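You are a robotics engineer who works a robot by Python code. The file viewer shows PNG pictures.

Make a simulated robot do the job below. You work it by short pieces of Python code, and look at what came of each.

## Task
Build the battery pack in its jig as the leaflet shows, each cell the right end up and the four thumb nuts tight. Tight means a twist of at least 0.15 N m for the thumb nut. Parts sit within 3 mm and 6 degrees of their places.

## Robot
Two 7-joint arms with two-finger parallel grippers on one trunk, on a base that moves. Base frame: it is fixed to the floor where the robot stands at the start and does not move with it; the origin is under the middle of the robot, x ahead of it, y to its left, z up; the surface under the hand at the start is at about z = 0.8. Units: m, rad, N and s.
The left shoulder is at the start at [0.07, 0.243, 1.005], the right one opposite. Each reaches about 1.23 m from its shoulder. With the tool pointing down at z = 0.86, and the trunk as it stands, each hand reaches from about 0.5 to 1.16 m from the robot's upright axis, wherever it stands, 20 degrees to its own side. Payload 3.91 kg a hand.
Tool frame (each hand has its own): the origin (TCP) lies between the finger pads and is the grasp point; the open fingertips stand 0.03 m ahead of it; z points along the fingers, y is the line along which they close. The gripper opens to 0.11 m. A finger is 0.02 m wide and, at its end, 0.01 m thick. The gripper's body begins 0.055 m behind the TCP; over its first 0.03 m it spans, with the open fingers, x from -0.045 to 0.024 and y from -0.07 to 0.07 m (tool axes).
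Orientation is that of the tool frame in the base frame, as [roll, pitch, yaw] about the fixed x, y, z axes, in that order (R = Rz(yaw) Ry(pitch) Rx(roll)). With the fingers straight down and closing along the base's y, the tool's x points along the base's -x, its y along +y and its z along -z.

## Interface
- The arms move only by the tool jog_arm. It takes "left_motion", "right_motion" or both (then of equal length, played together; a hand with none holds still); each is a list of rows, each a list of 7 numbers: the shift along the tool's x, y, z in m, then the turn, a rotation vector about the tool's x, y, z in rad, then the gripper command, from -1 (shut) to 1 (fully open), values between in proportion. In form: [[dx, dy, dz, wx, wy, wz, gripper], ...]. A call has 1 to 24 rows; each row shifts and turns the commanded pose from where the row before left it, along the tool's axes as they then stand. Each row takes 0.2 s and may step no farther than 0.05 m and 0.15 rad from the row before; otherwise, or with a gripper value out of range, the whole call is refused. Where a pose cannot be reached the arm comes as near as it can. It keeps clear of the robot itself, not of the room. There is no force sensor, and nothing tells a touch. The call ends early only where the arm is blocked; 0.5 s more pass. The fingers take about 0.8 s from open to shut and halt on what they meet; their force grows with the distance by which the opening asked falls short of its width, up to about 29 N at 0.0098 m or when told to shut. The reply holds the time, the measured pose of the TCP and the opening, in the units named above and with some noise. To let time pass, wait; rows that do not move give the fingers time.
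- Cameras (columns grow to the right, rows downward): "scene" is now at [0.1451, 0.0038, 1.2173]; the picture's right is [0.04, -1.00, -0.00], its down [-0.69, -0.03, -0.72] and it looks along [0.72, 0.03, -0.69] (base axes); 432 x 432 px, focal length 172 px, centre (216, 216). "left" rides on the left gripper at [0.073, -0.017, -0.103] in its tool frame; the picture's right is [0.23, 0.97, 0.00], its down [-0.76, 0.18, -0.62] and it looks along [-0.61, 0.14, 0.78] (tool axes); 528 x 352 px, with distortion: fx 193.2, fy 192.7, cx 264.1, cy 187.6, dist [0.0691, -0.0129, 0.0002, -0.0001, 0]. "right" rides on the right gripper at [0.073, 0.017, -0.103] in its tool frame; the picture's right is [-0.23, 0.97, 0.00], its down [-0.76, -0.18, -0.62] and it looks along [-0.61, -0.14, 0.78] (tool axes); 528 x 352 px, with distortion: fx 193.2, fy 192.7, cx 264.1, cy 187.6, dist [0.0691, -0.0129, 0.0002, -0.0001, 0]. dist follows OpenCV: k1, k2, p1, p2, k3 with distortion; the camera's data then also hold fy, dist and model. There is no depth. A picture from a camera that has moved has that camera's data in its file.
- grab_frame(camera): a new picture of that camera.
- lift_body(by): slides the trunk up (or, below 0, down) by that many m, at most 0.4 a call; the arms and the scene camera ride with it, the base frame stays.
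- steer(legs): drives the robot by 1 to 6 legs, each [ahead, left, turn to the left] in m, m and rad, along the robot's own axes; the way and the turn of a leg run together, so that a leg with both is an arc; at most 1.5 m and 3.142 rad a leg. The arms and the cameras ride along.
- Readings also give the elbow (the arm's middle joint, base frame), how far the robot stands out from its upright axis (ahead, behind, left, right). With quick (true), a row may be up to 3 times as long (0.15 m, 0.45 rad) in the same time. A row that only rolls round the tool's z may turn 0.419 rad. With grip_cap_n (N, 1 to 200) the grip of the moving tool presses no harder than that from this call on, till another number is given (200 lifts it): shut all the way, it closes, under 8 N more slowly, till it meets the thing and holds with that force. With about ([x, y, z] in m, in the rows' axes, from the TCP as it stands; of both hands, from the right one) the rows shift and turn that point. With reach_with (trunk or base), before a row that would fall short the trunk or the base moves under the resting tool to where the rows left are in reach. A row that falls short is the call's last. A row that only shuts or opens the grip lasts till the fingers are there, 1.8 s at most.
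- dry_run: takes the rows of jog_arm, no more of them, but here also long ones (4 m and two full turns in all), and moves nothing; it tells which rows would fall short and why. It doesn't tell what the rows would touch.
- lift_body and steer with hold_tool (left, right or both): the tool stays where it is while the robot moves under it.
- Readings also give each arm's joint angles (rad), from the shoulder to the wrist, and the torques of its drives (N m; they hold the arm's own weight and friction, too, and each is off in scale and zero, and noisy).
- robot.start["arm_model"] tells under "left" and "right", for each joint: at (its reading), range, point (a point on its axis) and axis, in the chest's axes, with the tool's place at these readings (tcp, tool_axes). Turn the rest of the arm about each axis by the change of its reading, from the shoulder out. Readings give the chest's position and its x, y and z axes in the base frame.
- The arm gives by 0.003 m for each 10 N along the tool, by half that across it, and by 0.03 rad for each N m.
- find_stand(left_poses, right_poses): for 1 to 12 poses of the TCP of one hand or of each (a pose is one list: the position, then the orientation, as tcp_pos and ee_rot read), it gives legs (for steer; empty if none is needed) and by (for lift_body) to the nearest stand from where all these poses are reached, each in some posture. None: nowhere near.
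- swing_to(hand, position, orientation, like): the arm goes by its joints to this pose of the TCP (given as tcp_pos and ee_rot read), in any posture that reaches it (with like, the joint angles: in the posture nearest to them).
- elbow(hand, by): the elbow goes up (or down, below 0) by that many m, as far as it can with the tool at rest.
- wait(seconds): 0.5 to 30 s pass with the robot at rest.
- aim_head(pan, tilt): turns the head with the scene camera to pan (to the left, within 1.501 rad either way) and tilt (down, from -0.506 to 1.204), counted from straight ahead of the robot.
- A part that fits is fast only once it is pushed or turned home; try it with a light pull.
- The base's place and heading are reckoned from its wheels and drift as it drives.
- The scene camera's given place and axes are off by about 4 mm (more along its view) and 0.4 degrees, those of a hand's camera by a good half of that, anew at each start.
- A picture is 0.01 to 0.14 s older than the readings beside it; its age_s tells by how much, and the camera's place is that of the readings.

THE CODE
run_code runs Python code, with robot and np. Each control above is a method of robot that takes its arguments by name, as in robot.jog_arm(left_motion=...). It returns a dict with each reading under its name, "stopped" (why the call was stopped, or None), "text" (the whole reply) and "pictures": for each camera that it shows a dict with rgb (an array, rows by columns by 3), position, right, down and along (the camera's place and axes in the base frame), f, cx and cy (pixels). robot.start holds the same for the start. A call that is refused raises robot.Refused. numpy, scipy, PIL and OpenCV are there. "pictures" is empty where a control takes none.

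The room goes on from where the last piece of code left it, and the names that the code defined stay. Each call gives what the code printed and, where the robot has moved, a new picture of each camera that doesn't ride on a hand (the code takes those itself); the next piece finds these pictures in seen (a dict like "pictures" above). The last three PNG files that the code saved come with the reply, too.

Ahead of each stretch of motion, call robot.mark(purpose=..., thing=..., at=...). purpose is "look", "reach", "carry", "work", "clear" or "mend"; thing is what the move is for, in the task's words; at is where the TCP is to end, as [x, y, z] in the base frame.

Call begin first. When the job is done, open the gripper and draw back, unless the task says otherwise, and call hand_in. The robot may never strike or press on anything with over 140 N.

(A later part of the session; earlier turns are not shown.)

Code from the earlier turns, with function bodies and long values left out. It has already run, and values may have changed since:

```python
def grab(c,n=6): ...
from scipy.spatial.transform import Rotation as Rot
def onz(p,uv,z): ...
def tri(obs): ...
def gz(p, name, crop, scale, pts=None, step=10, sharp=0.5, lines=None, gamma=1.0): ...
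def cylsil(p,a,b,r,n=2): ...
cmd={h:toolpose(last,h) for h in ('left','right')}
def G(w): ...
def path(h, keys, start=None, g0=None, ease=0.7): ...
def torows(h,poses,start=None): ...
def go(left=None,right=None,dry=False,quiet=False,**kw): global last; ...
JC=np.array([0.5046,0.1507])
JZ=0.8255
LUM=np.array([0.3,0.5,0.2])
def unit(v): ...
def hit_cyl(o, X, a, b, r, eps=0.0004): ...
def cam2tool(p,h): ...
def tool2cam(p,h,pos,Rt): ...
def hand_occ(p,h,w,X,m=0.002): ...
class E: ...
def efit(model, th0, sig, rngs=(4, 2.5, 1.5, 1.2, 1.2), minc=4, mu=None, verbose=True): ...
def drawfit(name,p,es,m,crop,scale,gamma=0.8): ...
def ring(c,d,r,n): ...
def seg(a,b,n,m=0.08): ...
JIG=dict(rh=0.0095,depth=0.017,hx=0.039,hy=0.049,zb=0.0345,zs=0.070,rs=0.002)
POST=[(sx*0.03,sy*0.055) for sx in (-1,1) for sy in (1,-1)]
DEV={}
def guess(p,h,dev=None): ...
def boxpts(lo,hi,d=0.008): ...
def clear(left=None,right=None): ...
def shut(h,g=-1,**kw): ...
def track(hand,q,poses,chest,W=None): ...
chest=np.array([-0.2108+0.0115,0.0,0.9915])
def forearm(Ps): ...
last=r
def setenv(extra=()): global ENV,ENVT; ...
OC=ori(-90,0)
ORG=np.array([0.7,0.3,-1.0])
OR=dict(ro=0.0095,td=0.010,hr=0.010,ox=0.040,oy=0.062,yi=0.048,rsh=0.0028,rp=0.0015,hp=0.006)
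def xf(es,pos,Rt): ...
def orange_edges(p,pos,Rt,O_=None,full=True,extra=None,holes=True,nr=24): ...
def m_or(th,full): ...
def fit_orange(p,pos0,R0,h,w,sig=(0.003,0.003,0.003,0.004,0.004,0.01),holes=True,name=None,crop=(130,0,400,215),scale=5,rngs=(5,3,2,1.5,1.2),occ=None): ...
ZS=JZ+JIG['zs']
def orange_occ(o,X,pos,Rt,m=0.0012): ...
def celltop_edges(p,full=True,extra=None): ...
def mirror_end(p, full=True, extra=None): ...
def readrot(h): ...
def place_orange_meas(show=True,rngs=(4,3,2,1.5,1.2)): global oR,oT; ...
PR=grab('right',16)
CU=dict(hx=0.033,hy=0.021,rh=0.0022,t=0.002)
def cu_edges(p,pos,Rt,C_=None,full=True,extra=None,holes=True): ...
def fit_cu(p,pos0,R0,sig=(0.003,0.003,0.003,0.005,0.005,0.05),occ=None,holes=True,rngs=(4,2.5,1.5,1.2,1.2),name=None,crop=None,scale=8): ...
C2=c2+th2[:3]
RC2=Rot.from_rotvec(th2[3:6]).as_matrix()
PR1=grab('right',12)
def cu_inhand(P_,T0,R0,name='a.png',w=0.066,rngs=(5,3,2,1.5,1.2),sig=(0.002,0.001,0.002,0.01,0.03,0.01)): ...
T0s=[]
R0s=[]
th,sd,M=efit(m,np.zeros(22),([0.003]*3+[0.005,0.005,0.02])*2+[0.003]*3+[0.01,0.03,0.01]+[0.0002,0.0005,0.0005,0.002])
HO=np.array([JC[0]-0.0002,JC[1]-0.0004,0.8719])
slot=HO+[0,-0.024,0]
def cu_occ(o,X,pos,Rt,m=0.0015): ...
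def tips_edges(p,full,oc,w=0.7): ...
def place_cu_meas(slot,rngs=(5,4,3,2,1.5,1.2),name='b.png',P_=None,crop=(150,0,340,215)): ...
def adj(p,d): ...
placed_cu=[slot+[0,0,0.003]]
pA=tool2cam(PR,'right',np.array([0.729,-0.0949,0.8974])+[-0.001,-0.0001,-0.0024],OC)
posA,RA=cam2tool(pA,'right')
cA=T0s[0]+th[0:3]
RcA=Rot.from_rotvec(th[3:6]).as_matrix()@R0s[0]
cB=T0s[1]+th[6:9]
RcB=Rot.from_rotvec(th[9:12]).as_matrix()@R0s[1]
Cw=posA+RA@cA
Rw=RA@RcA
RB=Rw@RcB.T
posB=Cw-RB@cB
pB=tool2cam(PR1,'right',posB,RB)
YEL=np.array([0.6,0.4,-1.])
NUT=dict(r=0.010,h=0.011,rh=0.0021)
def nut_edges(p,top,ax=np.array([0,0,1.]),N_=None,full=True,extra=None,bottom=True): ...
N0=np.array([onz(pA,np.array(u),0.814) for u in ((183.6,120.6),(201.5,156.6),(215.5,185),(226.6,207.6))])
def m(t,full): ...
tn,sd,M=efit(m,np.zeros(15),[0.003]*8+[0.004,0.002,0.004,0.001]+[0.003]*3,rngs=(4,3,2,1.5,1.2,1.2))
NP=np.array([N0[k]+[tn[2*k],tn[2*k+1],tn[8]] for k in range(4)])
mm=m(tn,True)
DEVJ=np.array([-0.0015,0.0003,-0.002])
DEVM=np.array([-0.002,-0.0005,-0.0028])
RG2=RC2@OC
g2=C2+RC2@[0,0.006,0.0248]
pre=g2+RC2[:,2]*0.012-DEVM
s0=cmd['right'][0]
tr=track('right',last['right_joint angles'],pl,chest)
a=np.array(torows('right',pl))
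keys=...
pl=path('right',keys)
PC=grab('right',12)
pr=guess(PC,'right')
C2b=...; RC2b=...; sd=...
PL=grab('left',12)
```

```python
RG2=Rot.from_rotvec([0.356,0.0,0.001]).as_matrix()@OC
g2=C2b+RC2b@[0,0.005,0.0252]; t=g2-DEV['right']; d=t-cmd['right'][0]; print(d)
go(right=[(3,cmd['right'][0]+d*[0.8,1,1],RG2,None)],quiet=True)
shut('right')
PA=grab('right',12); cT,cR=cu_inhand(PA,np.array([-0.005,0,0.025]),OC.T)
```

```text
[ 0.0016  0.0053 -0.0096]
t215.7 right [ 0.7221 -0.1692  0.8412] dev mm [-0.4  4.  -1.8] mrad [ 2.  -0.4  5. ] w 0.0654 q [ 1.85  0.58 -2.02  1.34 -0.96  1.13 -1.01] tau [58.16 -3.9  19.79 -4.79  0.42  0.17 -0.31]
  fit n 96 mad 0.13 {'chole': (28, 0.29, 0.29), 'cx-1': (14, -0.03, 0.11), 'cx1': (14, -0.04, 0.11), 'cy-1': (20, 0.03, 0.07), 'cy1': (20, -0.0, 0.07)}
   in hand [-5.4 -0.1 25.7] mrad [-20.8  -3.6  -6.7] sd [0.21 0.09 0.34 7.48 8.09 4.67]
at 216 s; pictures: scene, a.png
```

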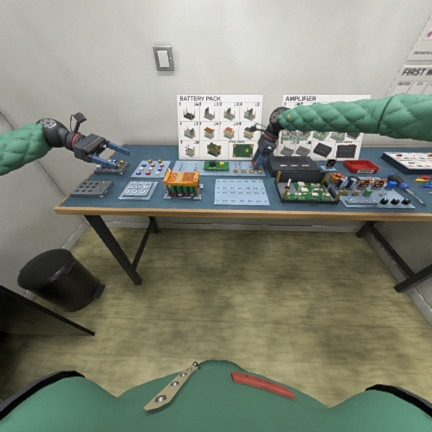

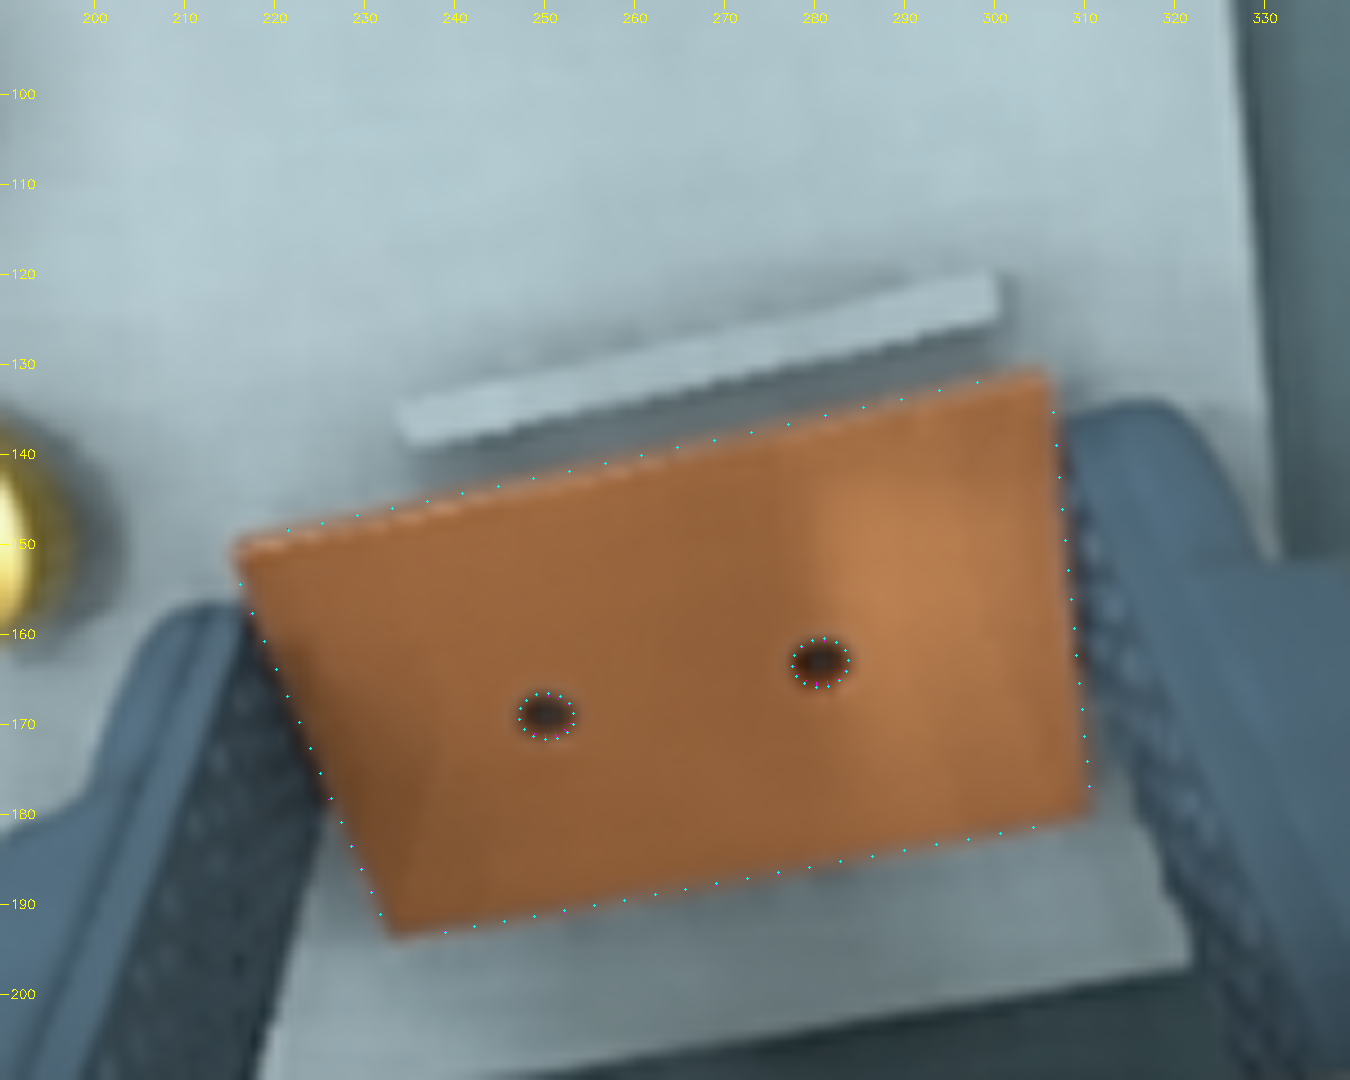

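```python
DEV['right']=DEVJ.copy()
slot=HO+[0,0.024,0]
RP=Rot.from_rotvec([0.008,0,-0.002]).as_matrix()@OC
hov=slot+[0,0,0.003+0.010]-RP@cT-DEVJ; print(hov)
s0=cmd['right'][0]
keys=[(2,s0+[0,-0.002,0.025],None,None),(2,s0+[-0.02,0.03,0.07],None,None),(9,hov+[0.016,-0.022,0.038],RP,None),(2,hov+[0,0,0.025],None,None),(2,hov,None,None)]
pl=path('right',keys); tr=track('right',last['right_joint angles'],pl,chest)
print('forearm',min(forearm(t[1]) for t in tr),np.round(tr[-1][0],2),np.round(tr[-1][1][3],3)); clear(None,pl)
mx=np.linalg.norm(np.array(torows('right',pl))[:,:3],axis=1).max(); print(mx); assert mx<0.05
robot.mark(purpose='carry',thing='second copper plate',at=(hov-[0,0,0.008]).tolist())
go(right=pl)
PB=grab('right',12); _=cu_inhand(PB,cT,cR,name='a.png',rngs=(3,2,1.5,1.2),sig=(0.001,0.001,0.001,0.01,0.01,0.01))
e,rv,p=place_cu_meas(slot,P_=PB,crop=(150,40,350,225))
```

```text
[0.506  0.1792 0.9126]
forearm 0.20285278167380202 [ 2.12  0.1  -2.05  1.6  -0.98  1.19 -0.32] [ 0.33  -0.262  1.265]
 Lbody [238 238 238 238 238 238 238 238 238 238 238 238 238 238 238 238 238]
 Lfing [153 153 153 153 153 153 153 153 153 153 153 153 153 153 153 153 153]
 Rbody [ 39  54  78  98 114 137 145 131 111 104 104 105 109 104  96  82  71]
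 Rfing [14 29 51 66 71 65 60 68 65 29 19 34 42 29 19 15  8]
   L-R [485 487 475 456 423 384 341 296 252 212 177 148 126 114 103  94  88]
0.04535788254956409
t219.6 right [0.5036 0.1812 0.9112] dev mm [-2.4  2.  -1.4] mrad [8.  2.6 5.2] w 0.0654 q [ 2.12  0.1  -2.05  1.61 -1.    1.17 -0.31] tau [51.43  6.03 17.18 -8.35  0.08  0.42 -0.32]
  fit n 72 mad 0.16 {'chole': (28, 0.03, 0.11), 'cx-1': (14, -0.1, 0.12), 'cx1': (11, 0.11, 0.3), 'cy1': (19, 0.33, 0.33)}
   in hand [-5.36 -0.11 25.39] mrad [-22.9  -7.7  -6.9] sd [0.24 0.1  0.38 8.37 9.02 5.85]
  fit n 43 mad 0.19 {'ocrease': (16, 0.02, 0.1), 'osil': (14, 0.03, 0.28), 'tip': (13, 0.07, 0.21)}
   dev [-2.75  1.05 -1.04] tool mrad [1.  0.4 4.5] sd [0.59 0.53 0.55 3.79 3.82 2.84 0.5 ] dro 0.0
   plate bottom - slot [-1.23  0.74 10.96] mrad [-11.8  -3.2  -4.1]
at 220 s; pictures: scene, a.png, b.png
```

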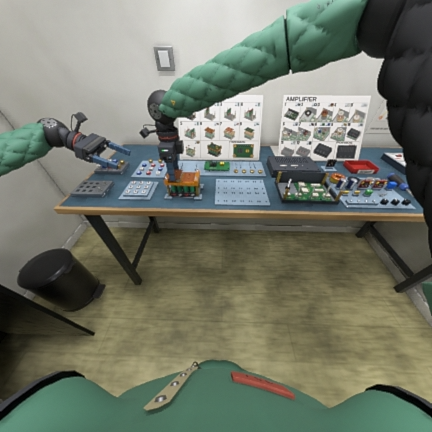

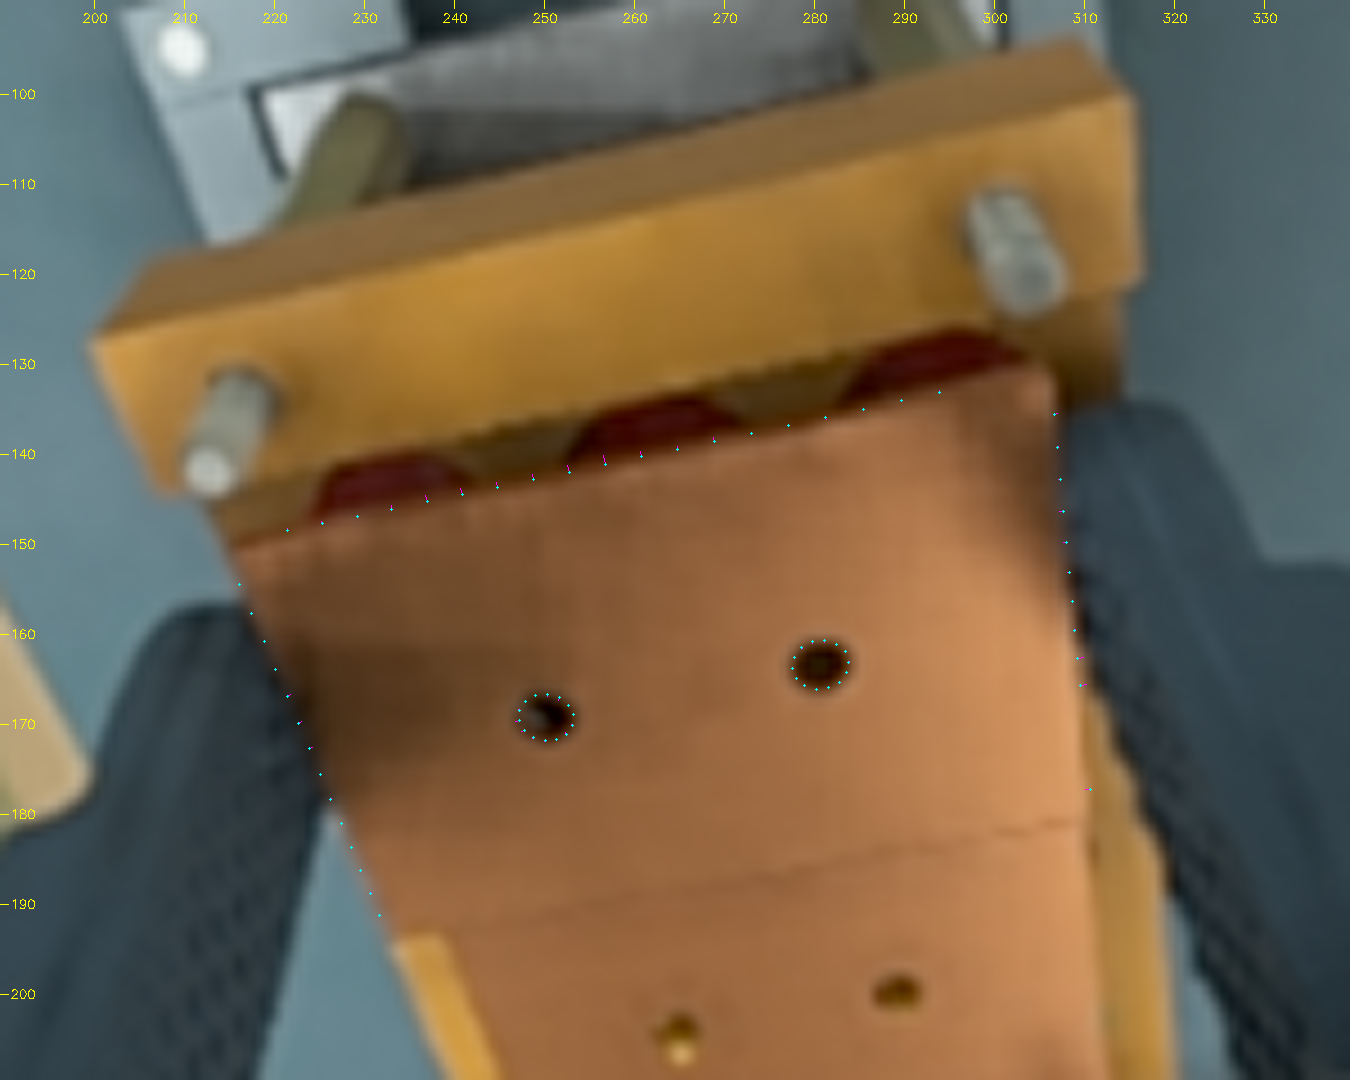

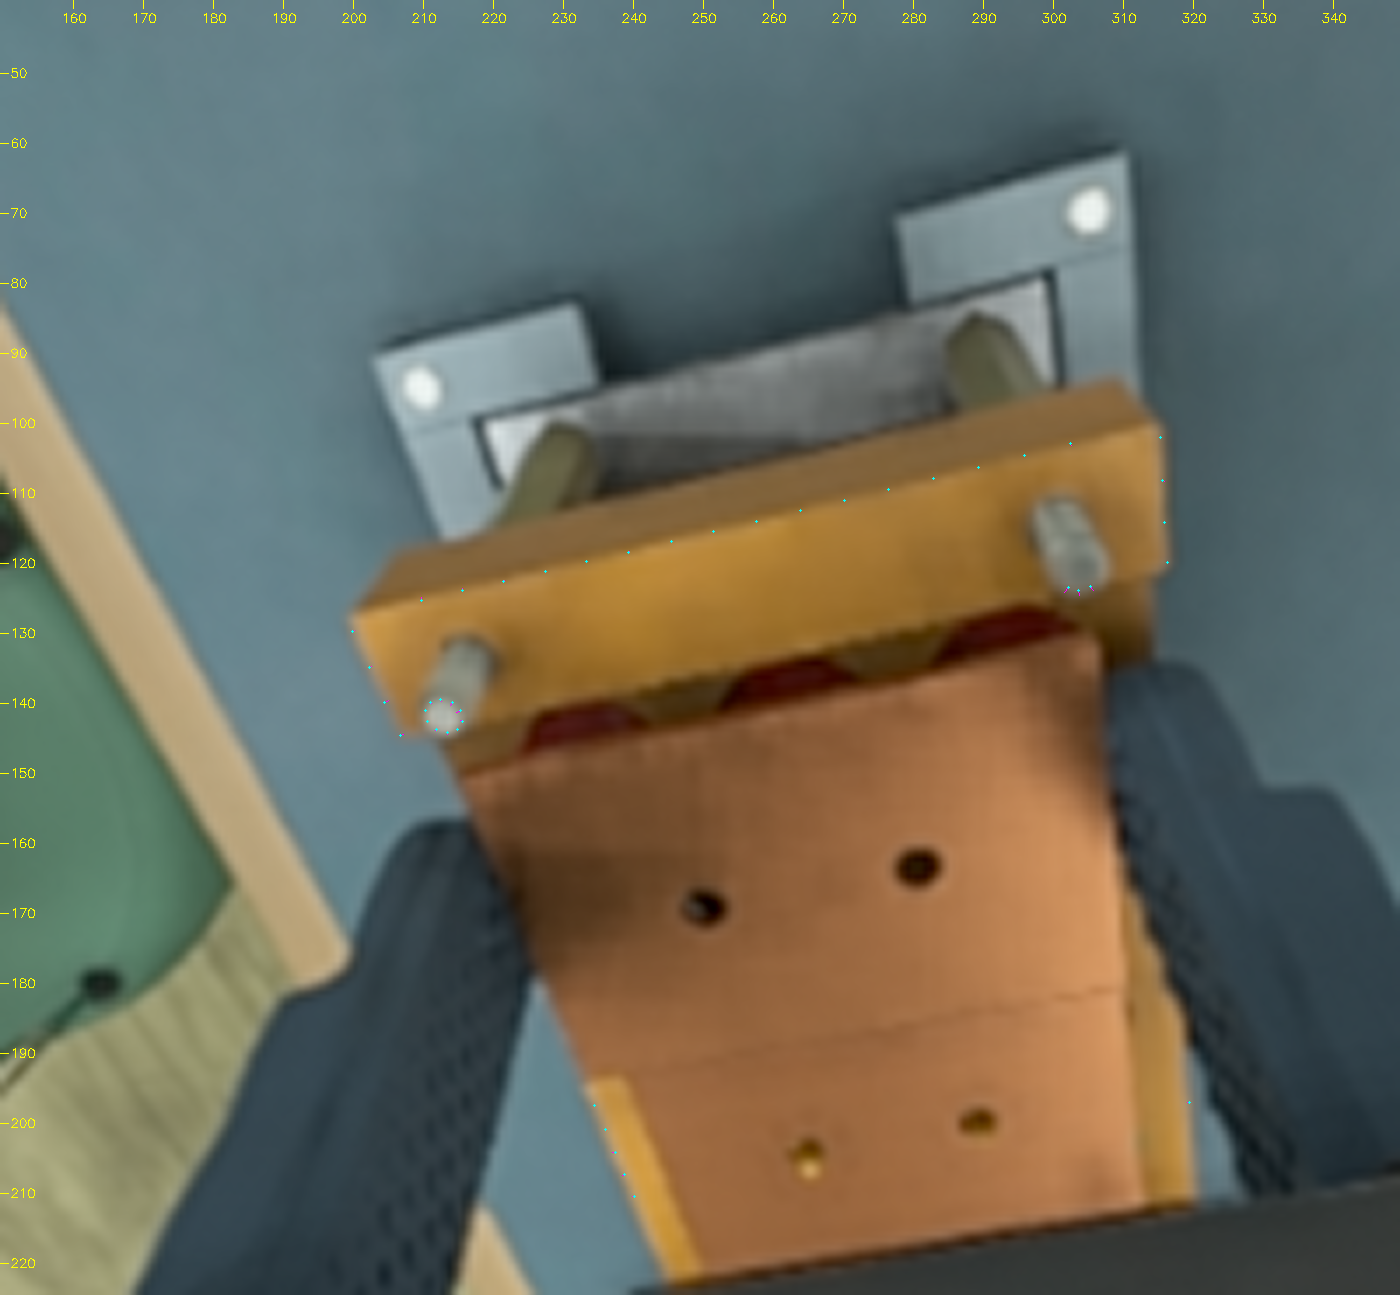

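```python
def place_cu_meas2(slot,rngs=(3,2,1.5,1.2,1.2),name='b.png',P_=None,crop=(180,50,340,225)):
    P_=P_ or grab('right',12); p0=guess(P_,'right');Z=np.array([0,0,1.])
    def m(th,full):
        p=adj(p0,th);pos,Rt=cam2tool(p,'right');o=p['position']
        def oc(X):
            h=hand_occ(p,'right',0.068,X,0.001)|cu_occ(o,X,pos+Rt@cT,Rt@cR)
            for c in placed_cu: h|=cu_occ(o,X,c,np.eye(3))
            return h
        def oc2(X):
            h=oc(X)
            for sx,sy in POST: h|=hit_cyl(o,X,np.array([JC[0]+sx,JC[1]+sy,0.87]),np.array([JC[0]+sx,JC[1]+sy,ZS+0.001]),0.0036)
            return h
        O_=dict(OR,oy=0.0628+th[6],yi=0.048+th[7]);Hp=HO+[th[8],th[9],0]*np.array([0,0,0])
        es=[e for e in orange_edges(p,HO,np.eye(3),O_,full=full,extra=oc2,holes=False) if e.tag not in('osh','obot')]
        X,T=seg(HO+[-0.022,O_['yi'],O_['hr']],HO+[0.022,O_['yi'],O_['hr']],16,0.02); es.append(E(X,T,(0,1,0),LUM,tag='yi'))
        J0=np.array([JC[0]+th[8],JC[1]+th[9],0])
        for sx,sy in POST:
            if sy<0: continue
            a=J0+[sx,sy,0.883];b=J0+[sx,sy,ZS-0.002]
            for S_ in cylsil(p,a,b,0.0025,6): es.append(E(S_,Z,unit(a-S_[0]),np.array([-0.3,0,1.]),tag='stud'))
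            X,T,O=ring(J0+[sx,sy,ZS-0.0006],Z,0.0024,16); es.append(E(X,T,-O,np.array([-0.3,0,1.]),vis=(unit(o-X)*O).sum(1)<-0.1,tag='tipfar',w=0.6))
            X,T,O=ring(HO+[sx,sy,OR['hr']],Z,0.00275,16); es.append(E(X,T,O,ORG,vis=(unit(o-X)*O).sum(1)>0.1,tag='osh',w=0.6))
        X,T=seg(J0+[-0.021,JIG['py'],JZ+JIG['zp']],J0+[0.021,JIG['py'],JZ+JIG['zp']],14); es.append(E(X,T,(0,-1,0),LUM,tag='pyL',w=0.6))
        for s in (1,-1):
            X,T,O=ring(placed_cu[0]+[s*0.012+th[10],th[11],0],Z,CU['rh'],12); es.append(E(X,T,O,np.array([0.3,0,0.7]),vis=O[:,1]>-0.2,tag='h1',w=0.5))
        return [(p,es)]
    th,sd,M=efit(m,np.zeros(12),[0.003]*3+[0.004]*3+[0.0004,0.0002,0.0003,0.0003,0.0005,0.0005],rngs=rngs)
    p,es=m(th,True)[0];pos,Rt=cam2tool(p,'right');DEV['right']=pos-cmd['right'][0]
    if name: drawfit(name,p,es,M[0],crop,8)
    pc,Rc=pos+Rt@cT,Rt@cR; e=pc-Rc[:,2]*0.003-slot; rv=Rot.from_matrix(Rc).as_rotvec()
    print('   dev',np.round(DEV['right']*1000,2),'tool mrad',np.round(1000*Rot.from_matrix(Rt@cmd['right'][1].T).as_rotvec(),1),'sd',np.round(sd[:6]*1000,2),'par',np.round(th[6:]*1000,2)); print('   plate bottom - slot',np.round(e*1000,2),'mrad',np.round(rv*1000,1))
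    return e,rv,p
cT=np.array([-0.00538,-0.0001,0.0255])
e,rv,p=place_cu_meas2(slot,P_=PB)
```

```text
fit n 127 mad 0.21 {'h1': (14, 0.38, 0.51), 'ocrease': (16, -0.24, 0.24), 'osh': (12, -0.21, 0.21), 'osil': (17, 0.15, 0.23), 'pyL': (14, -0.06, 0.16), 'stud': (24, -0.08, 0.1), 'tipfar': (14, 0.02, 0.23), 'yi': (16, -0.11, 0.2)}
   dev [-2.71  0.8  -0.57] tool mrad [1.7 0.2 6. ] sd [0.56 0.38 0.39 2.54 3.61 2.22] par [-0.62  0.19 -0.03 -0.16 -0.19 -0.19]
   plate bottom - slot [-1.17  0.53 11.62] mrad [-11.1  -3.3  -2.6]
at 220 s; pictures: b.png
```

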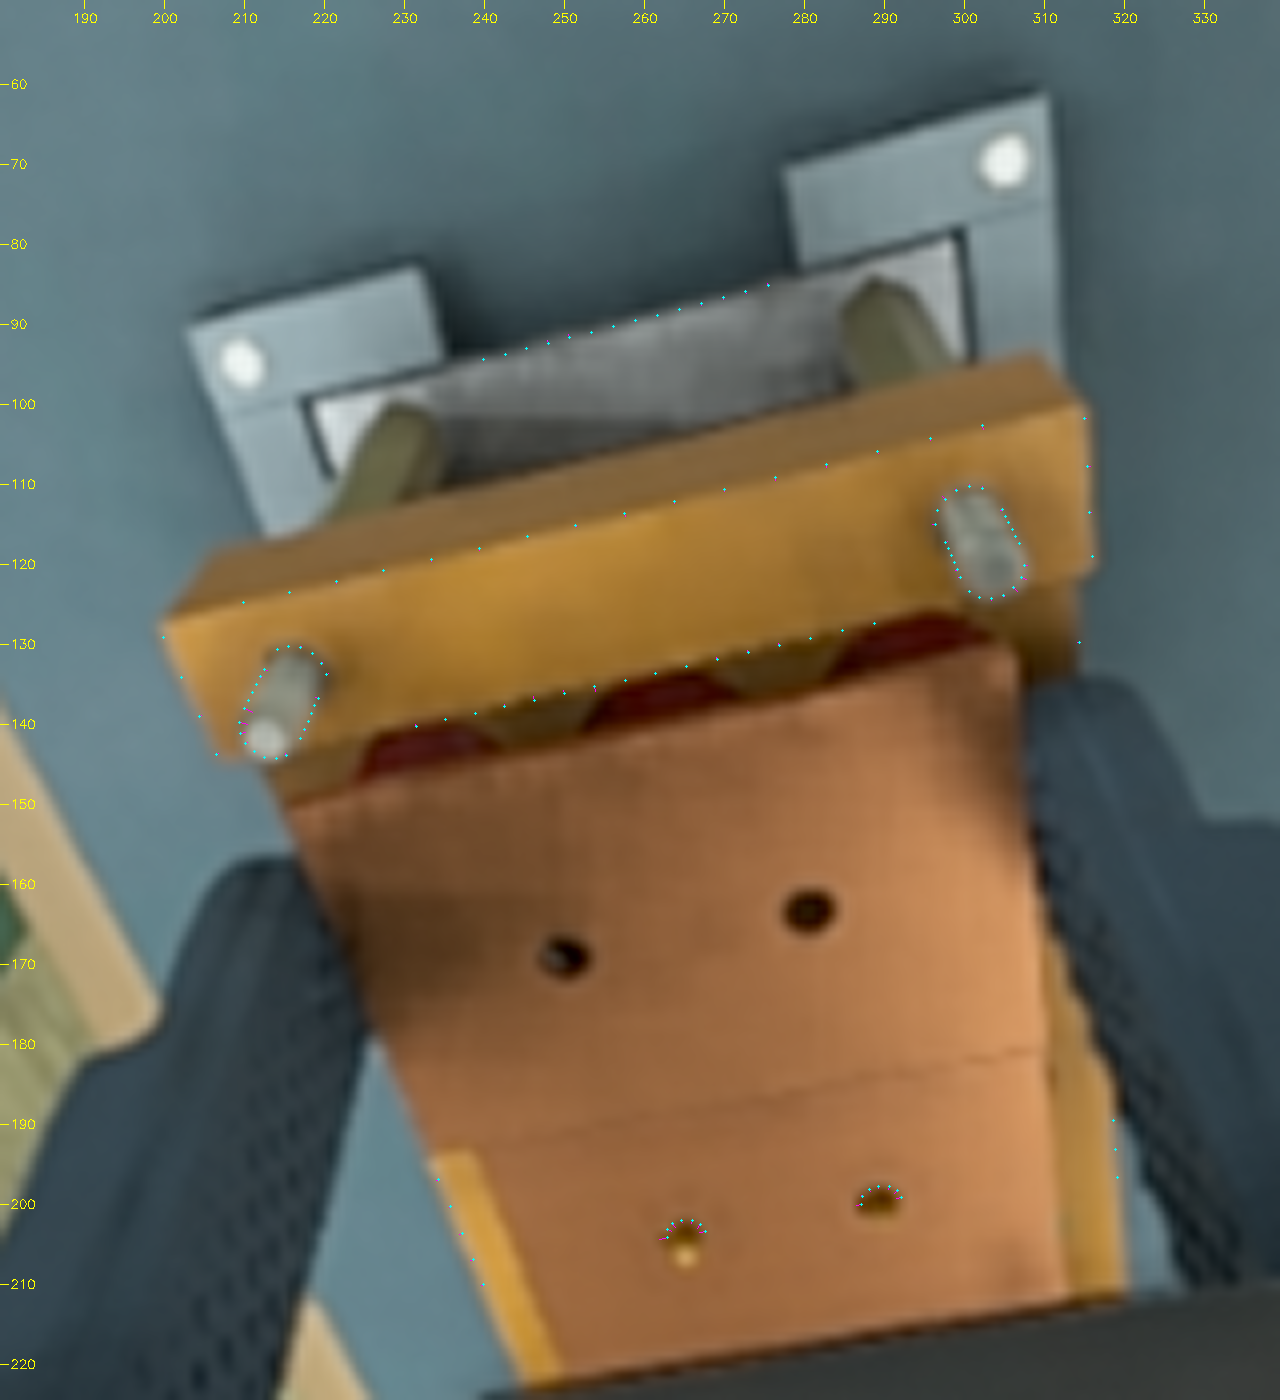

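```python
p0_,R0_=cmd['right']
go(right=[(2,p0_+np.array([0.0009,-0.0004,-0.0042]),None,None)])
e,rv,p=place_cu_meas2(slot,name=None)
```

```text
t220.5 right [0.5053 0.1806 0.9083] dev mm [-1.6  1.8 -0.1] mrad [8.  2.6 5.2] w 0.0654 q [ 2.12  0.1  -2.06  1.61 -1.    1.16 -0.31] tau [51.37  5.71 17.02 -8.69  0.08  0.39 -0.28]
  fit n 131 mad 0.18 {'h1': (14, 0.38, 0.39), 'ocrease': (16, -0.22, 0.22), 'osh': (13, -0.14, 0.14), 'osil': (20, 0.1, 0.19), 'pyL': (14, -0.05, 0.09), 'stud': (24, 0.09, 0.12), 'tipfar': (14, 0.05, 0.19), 'yi': (16, -0.15, 0.15)}
   dev [-1.85  0.19 -0.79] tool mrad [ 1.9 -0.   6.9] sd [0.54 0.36 0.36 2.44 3.56 2.17] par [-0.64  0.22 -0.05 -0.17 -0.28 -0.15]
   plate bottom - slot [ 0.6  -0.48  7.2 ] mrad [-10.9  -3.6  -1.8]
at 220 s; pictures: scene
```

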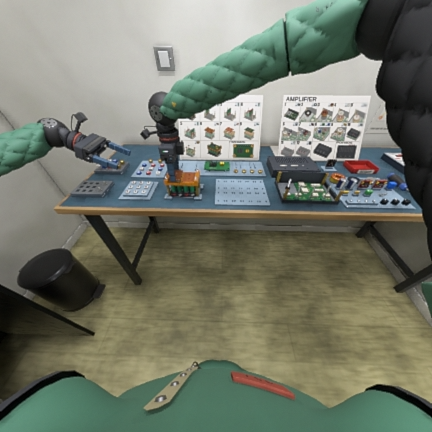

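```python
p0_,R0_=cmd['right']
go(right=[(1,p0_+np.array([-0.0003,0.0003,-0.0008]),None,None),(3,p0_+np.array([-0.0003,0.0003,-0.0050]),None,None)])
PB=grab('right',12)
e,rv,p=place_cu_meas2(slot,name=None,P_=PB)
_=cu_inhand(PB,cT,cR,name='a.png',rngs=(3,2,1.5,1.2),sig=(0.001,0.001,0.001,0.01,0.01,0.01))
gz(PB,'a.png',(190,100,330,220),10,gamma=0.6)
```

```text
t221.5 right [0.5058 0.1817 0.903 ] dev mm [-0.8  2.6 -0.4] mrad [8.  2.6 5.2] w 0.0654 q [ 2.11  0.09 -2.06  1.62 -1.01  1.16 -0.31] tau [50.85  5.06 16.59 -8.02  0.14  0.33 -0.34]
  fit n 128 mad 0.16 {'h1': (14, 0.37, 0.41), 'ocrease': (16, -0.23, 0.23), 'osh': (13, -0.11, 0.11), 'osil': (17, 0.1, 0.2), 'pyL': (14, -0.05, 0.06), 'stud': (24, 0.07, 0.13), 'tipfar': (14, 0.09, 0.28), 'yi': (16, -0.09, 0.09)}
   dev [-2.25 -0.15 -1.21] tool mrad [2.  0.3 6.6] sd [0.52 0.35 0.37 2.42 3.57 2.26] par [-0.65  0.24 -0.03 -0.18 -0.25 -0.18]
   plate bottom - slot [-0.11 -0.51  1.78] mrad [-10.7  -3.2  -2.1]
  fit n 79 mad 0.29 {'chole': (28, -0.3, 0.3), 'cx-1': (8, 0.01, 0.15), 'cx1': (14, 0.06, 0.3), 'cy-1': (15, -0.08, 0.2), 'cy1': (14, -0.57, 0.57)}
   in hand [-5.61 -0.07 25.49] mrad [-17.9  -3.4  -4.8] sd [0.27 0.1  0.38 8.4  8.35 6.53]
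at 222 s; pictures: scene, a.png
```

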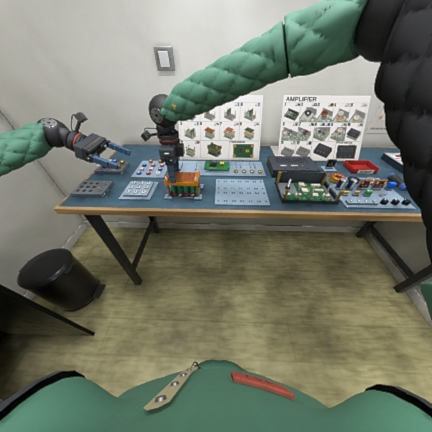

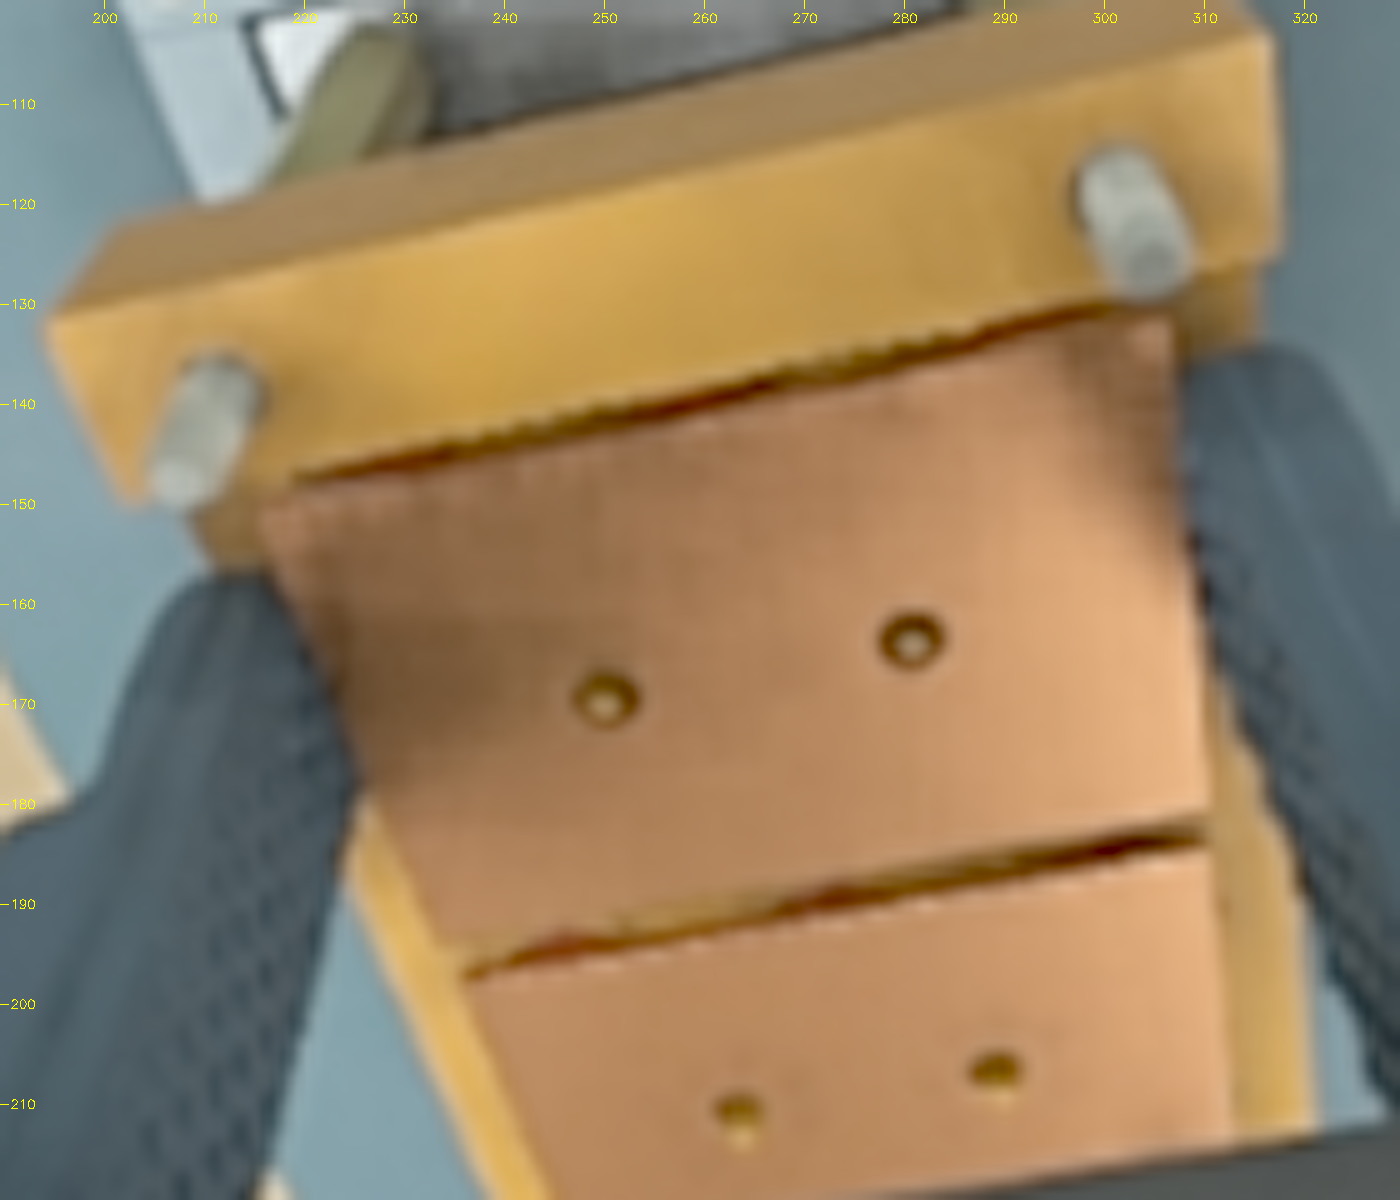

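```python
robot.mark(purpose='clear',thing='second copper plate',at=(cmd['right'][0]+[0,0,0.04]).tolist())
shut('right',G(0.093))
placed_cu.append(slot+[0,0,0.003])
PB=grab('right',12); gz(PB,'a.png',(180,100,340,220),8,gamma=0.6)
for z in (0.815,0.817):
    print(z,[np.round(onz(pA,np.array(u),z),4) for u in ((176.7,73),(251,52.7),(171,85.7),(266.5,60))])
    print(z,[np.round(onz(pB,np.array(u),z),4) for u in ((239.3,74),(259.5,82))])
print(tri([pA,pB],[np.array((251,52.7)),np.array((239.3,74))]) if True else None)
gz(PR1,'b.png',(80,0,300,130),7)
```

```text
t222.3 right [0.5059 0.1815 0.9027] dev mm [-0.7  2.4 -0.7] mrad [7.  4.6 5.3] w 0.0925 q [ 2.11  0.09 -2.06  1.62 -1.01  1.16 -0.31] tau [51.46  5.9  16.93 -7.84  0.17  0.46 -0.3 ]
0.815 [array([ 0.6717, -0.0331,  0.815 ]), array([ 0.7328, -0.0334,  0.815 ]), array([ 0.6625, -0.0402,  0.815 ]), array([ 0.7432, -0.0404,  0.815 ])]
0.815 [array([ 0.7327, -0.034 ,  0.815 ]), array([ 0.7428, -0.0412,  0.815 ])]
0.817 [array([ 0.6725, -0.033 ,  0.817 ]), array([ 0.7329, -0.0333,  0.817 ]), array([ 0.6634, -0.04  ,  0.817 ]), array([ 0.7432, -0.0402,  0.817 ])]
0.817 [array([ 0.733 , -0.0338,  0.817 ]), array([ 0.7429, -0.0409,  0.817 ])]
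Traceback (most recent call last):
  File "code104", line 8, in <module>
    print(tri([pA,pB],[np.array((251,52.7)),np.array((239.3,74))]) if True else None)
          ~~~^^^^^^^^^^^^^^^^^^^^^^^^^^^^^^^^^^^^^^^^^^^^^^^^^^^^^
TypeError: tri() takes 1 positional argument but 2 were given
at 222 s; pictures: scene, a.png
```

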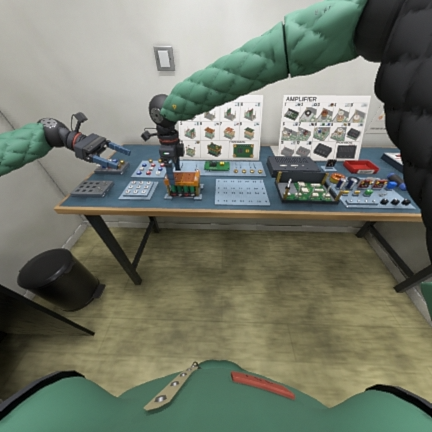

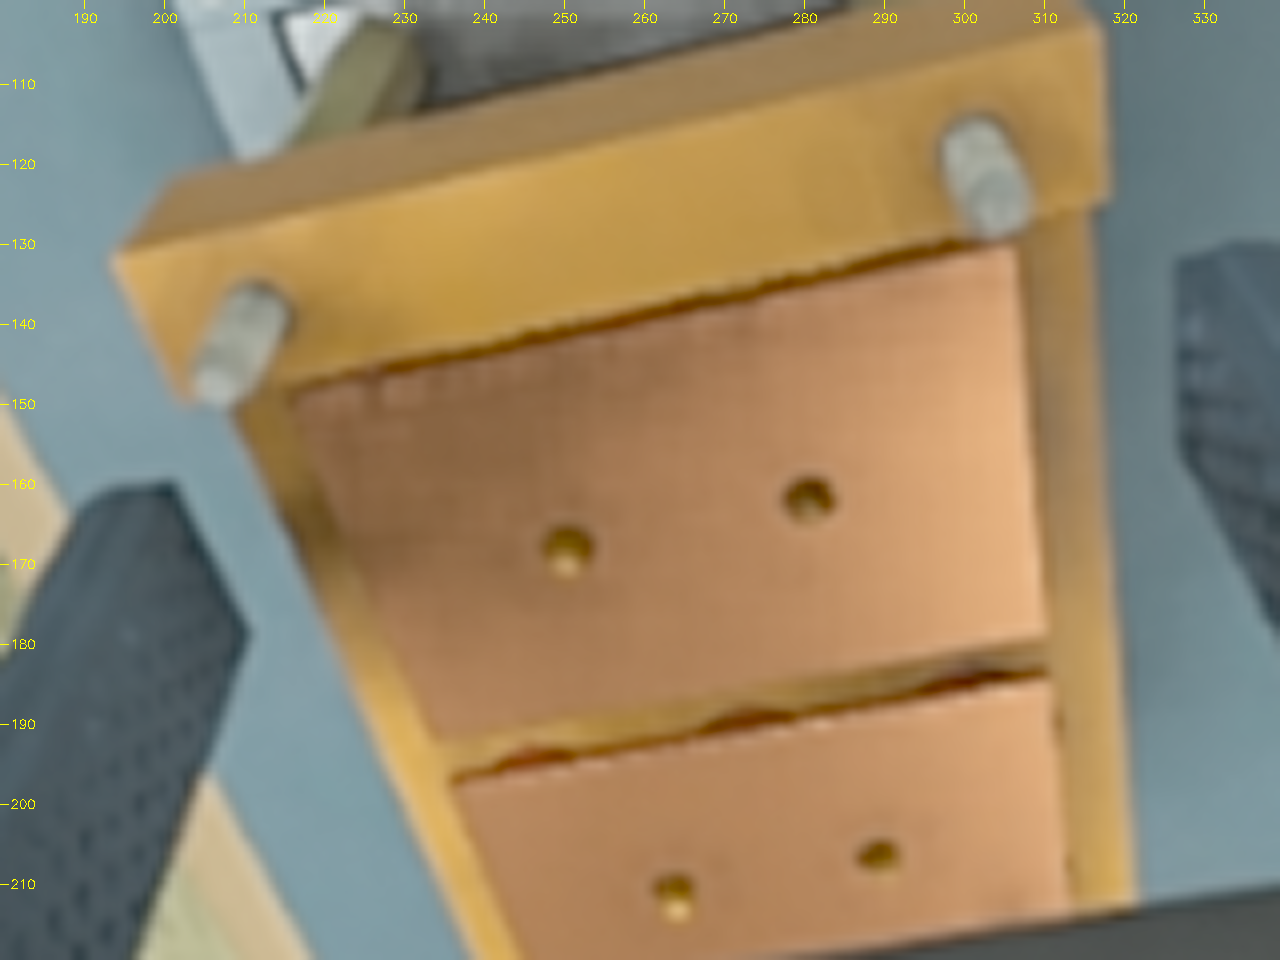

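```python
PCBC=np.array([0.703,0.0218,0.8175]); DEVM=np.array([-0.003,-0.001,-0.0035])
RGP=Rot.from_rotvec([0,0,-0.005]).as_matrix()@OC
gp=PCBC+[0,0,0.0235]-DEVM; pre=gp+[0,0,0.012]
s0=cmd['right'][0]
keys=[(2,s0+[0,0,0.036],None,None),(2,s0+[0.03,-0.02,0.048],None,None),(5,pre+[-0.012,0.009,0.052],RGP,G(0.094)),(3,pre,None,None)]
pl=path('right',keys); tr=track('right',last['right_joint angles'],pl,chest)
print('forearm',min(forearm(t[1]) for t in tr),np.round(tr[-1][0],2),np.round(tr[-1][1][3],3))
setenv([boxpts((0.465,0.088,0.86),(0.545,0.213,0.875)),boxpts((0.663,-0.04,0.81),(0.743,0.085,0.818)),boxpts((0.68,-0.02,0.81),(0.725,0.065,0.845))]+[boxpts(n-[0.01,0.01,0.01],n+[0.01,0.01,0]) for n in NP])
clear(None,pl)
mx=np.linalg.norm(np.array(torows('right',pl))[:,:3],axis=1).max(); print(mx); assert mx<0.05
robot.mark(purpose='reach',thing='circuit board',at=gp.tolist())
go(right=pl); DEV['right']=DEVM.copy()
PD=grab('right',12); gz(PD,'a.png',(130,0,380,235),6)
PL=grab('left',12); gz(PL,'c.png',(220,20,320,120),10)
```

```text
forearm 0.2436222169574689 [ 1.94  0.2  -2.13  1.25 -1.04  1.27 -0.71] [ 0.366 -0.321  1.174]
 Lbody [238 238 238 238 238 238 238 238 238 238 238 238]
 Lfing [153 153 153 153 153 153 153 153 153 153 153 153]
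 Rbody [ 79  98 106 111 106  98  94 101 113  99  78  65]
 Rfing [15 23 30 42 38 14 43 43 35 24 21 10]
   L-R [ 93 106 115 126 141 164 198 231 254 258 261 264]
0.04964618277729937
t225.2 right [0.7051 0.0259 0.8542] dev mm [-0.9  3.1 -2.3] mrad [7.  3.6 8.2] w 0.0946 q [ 1.94  0.2  -2.13  1.25 -1.05  1.25 -0.71] tau [60.11  0.97 16.44 -7.62  0.04  0.38 -0.26]
at 225 s; pictures: scene, a.png, c.png
```

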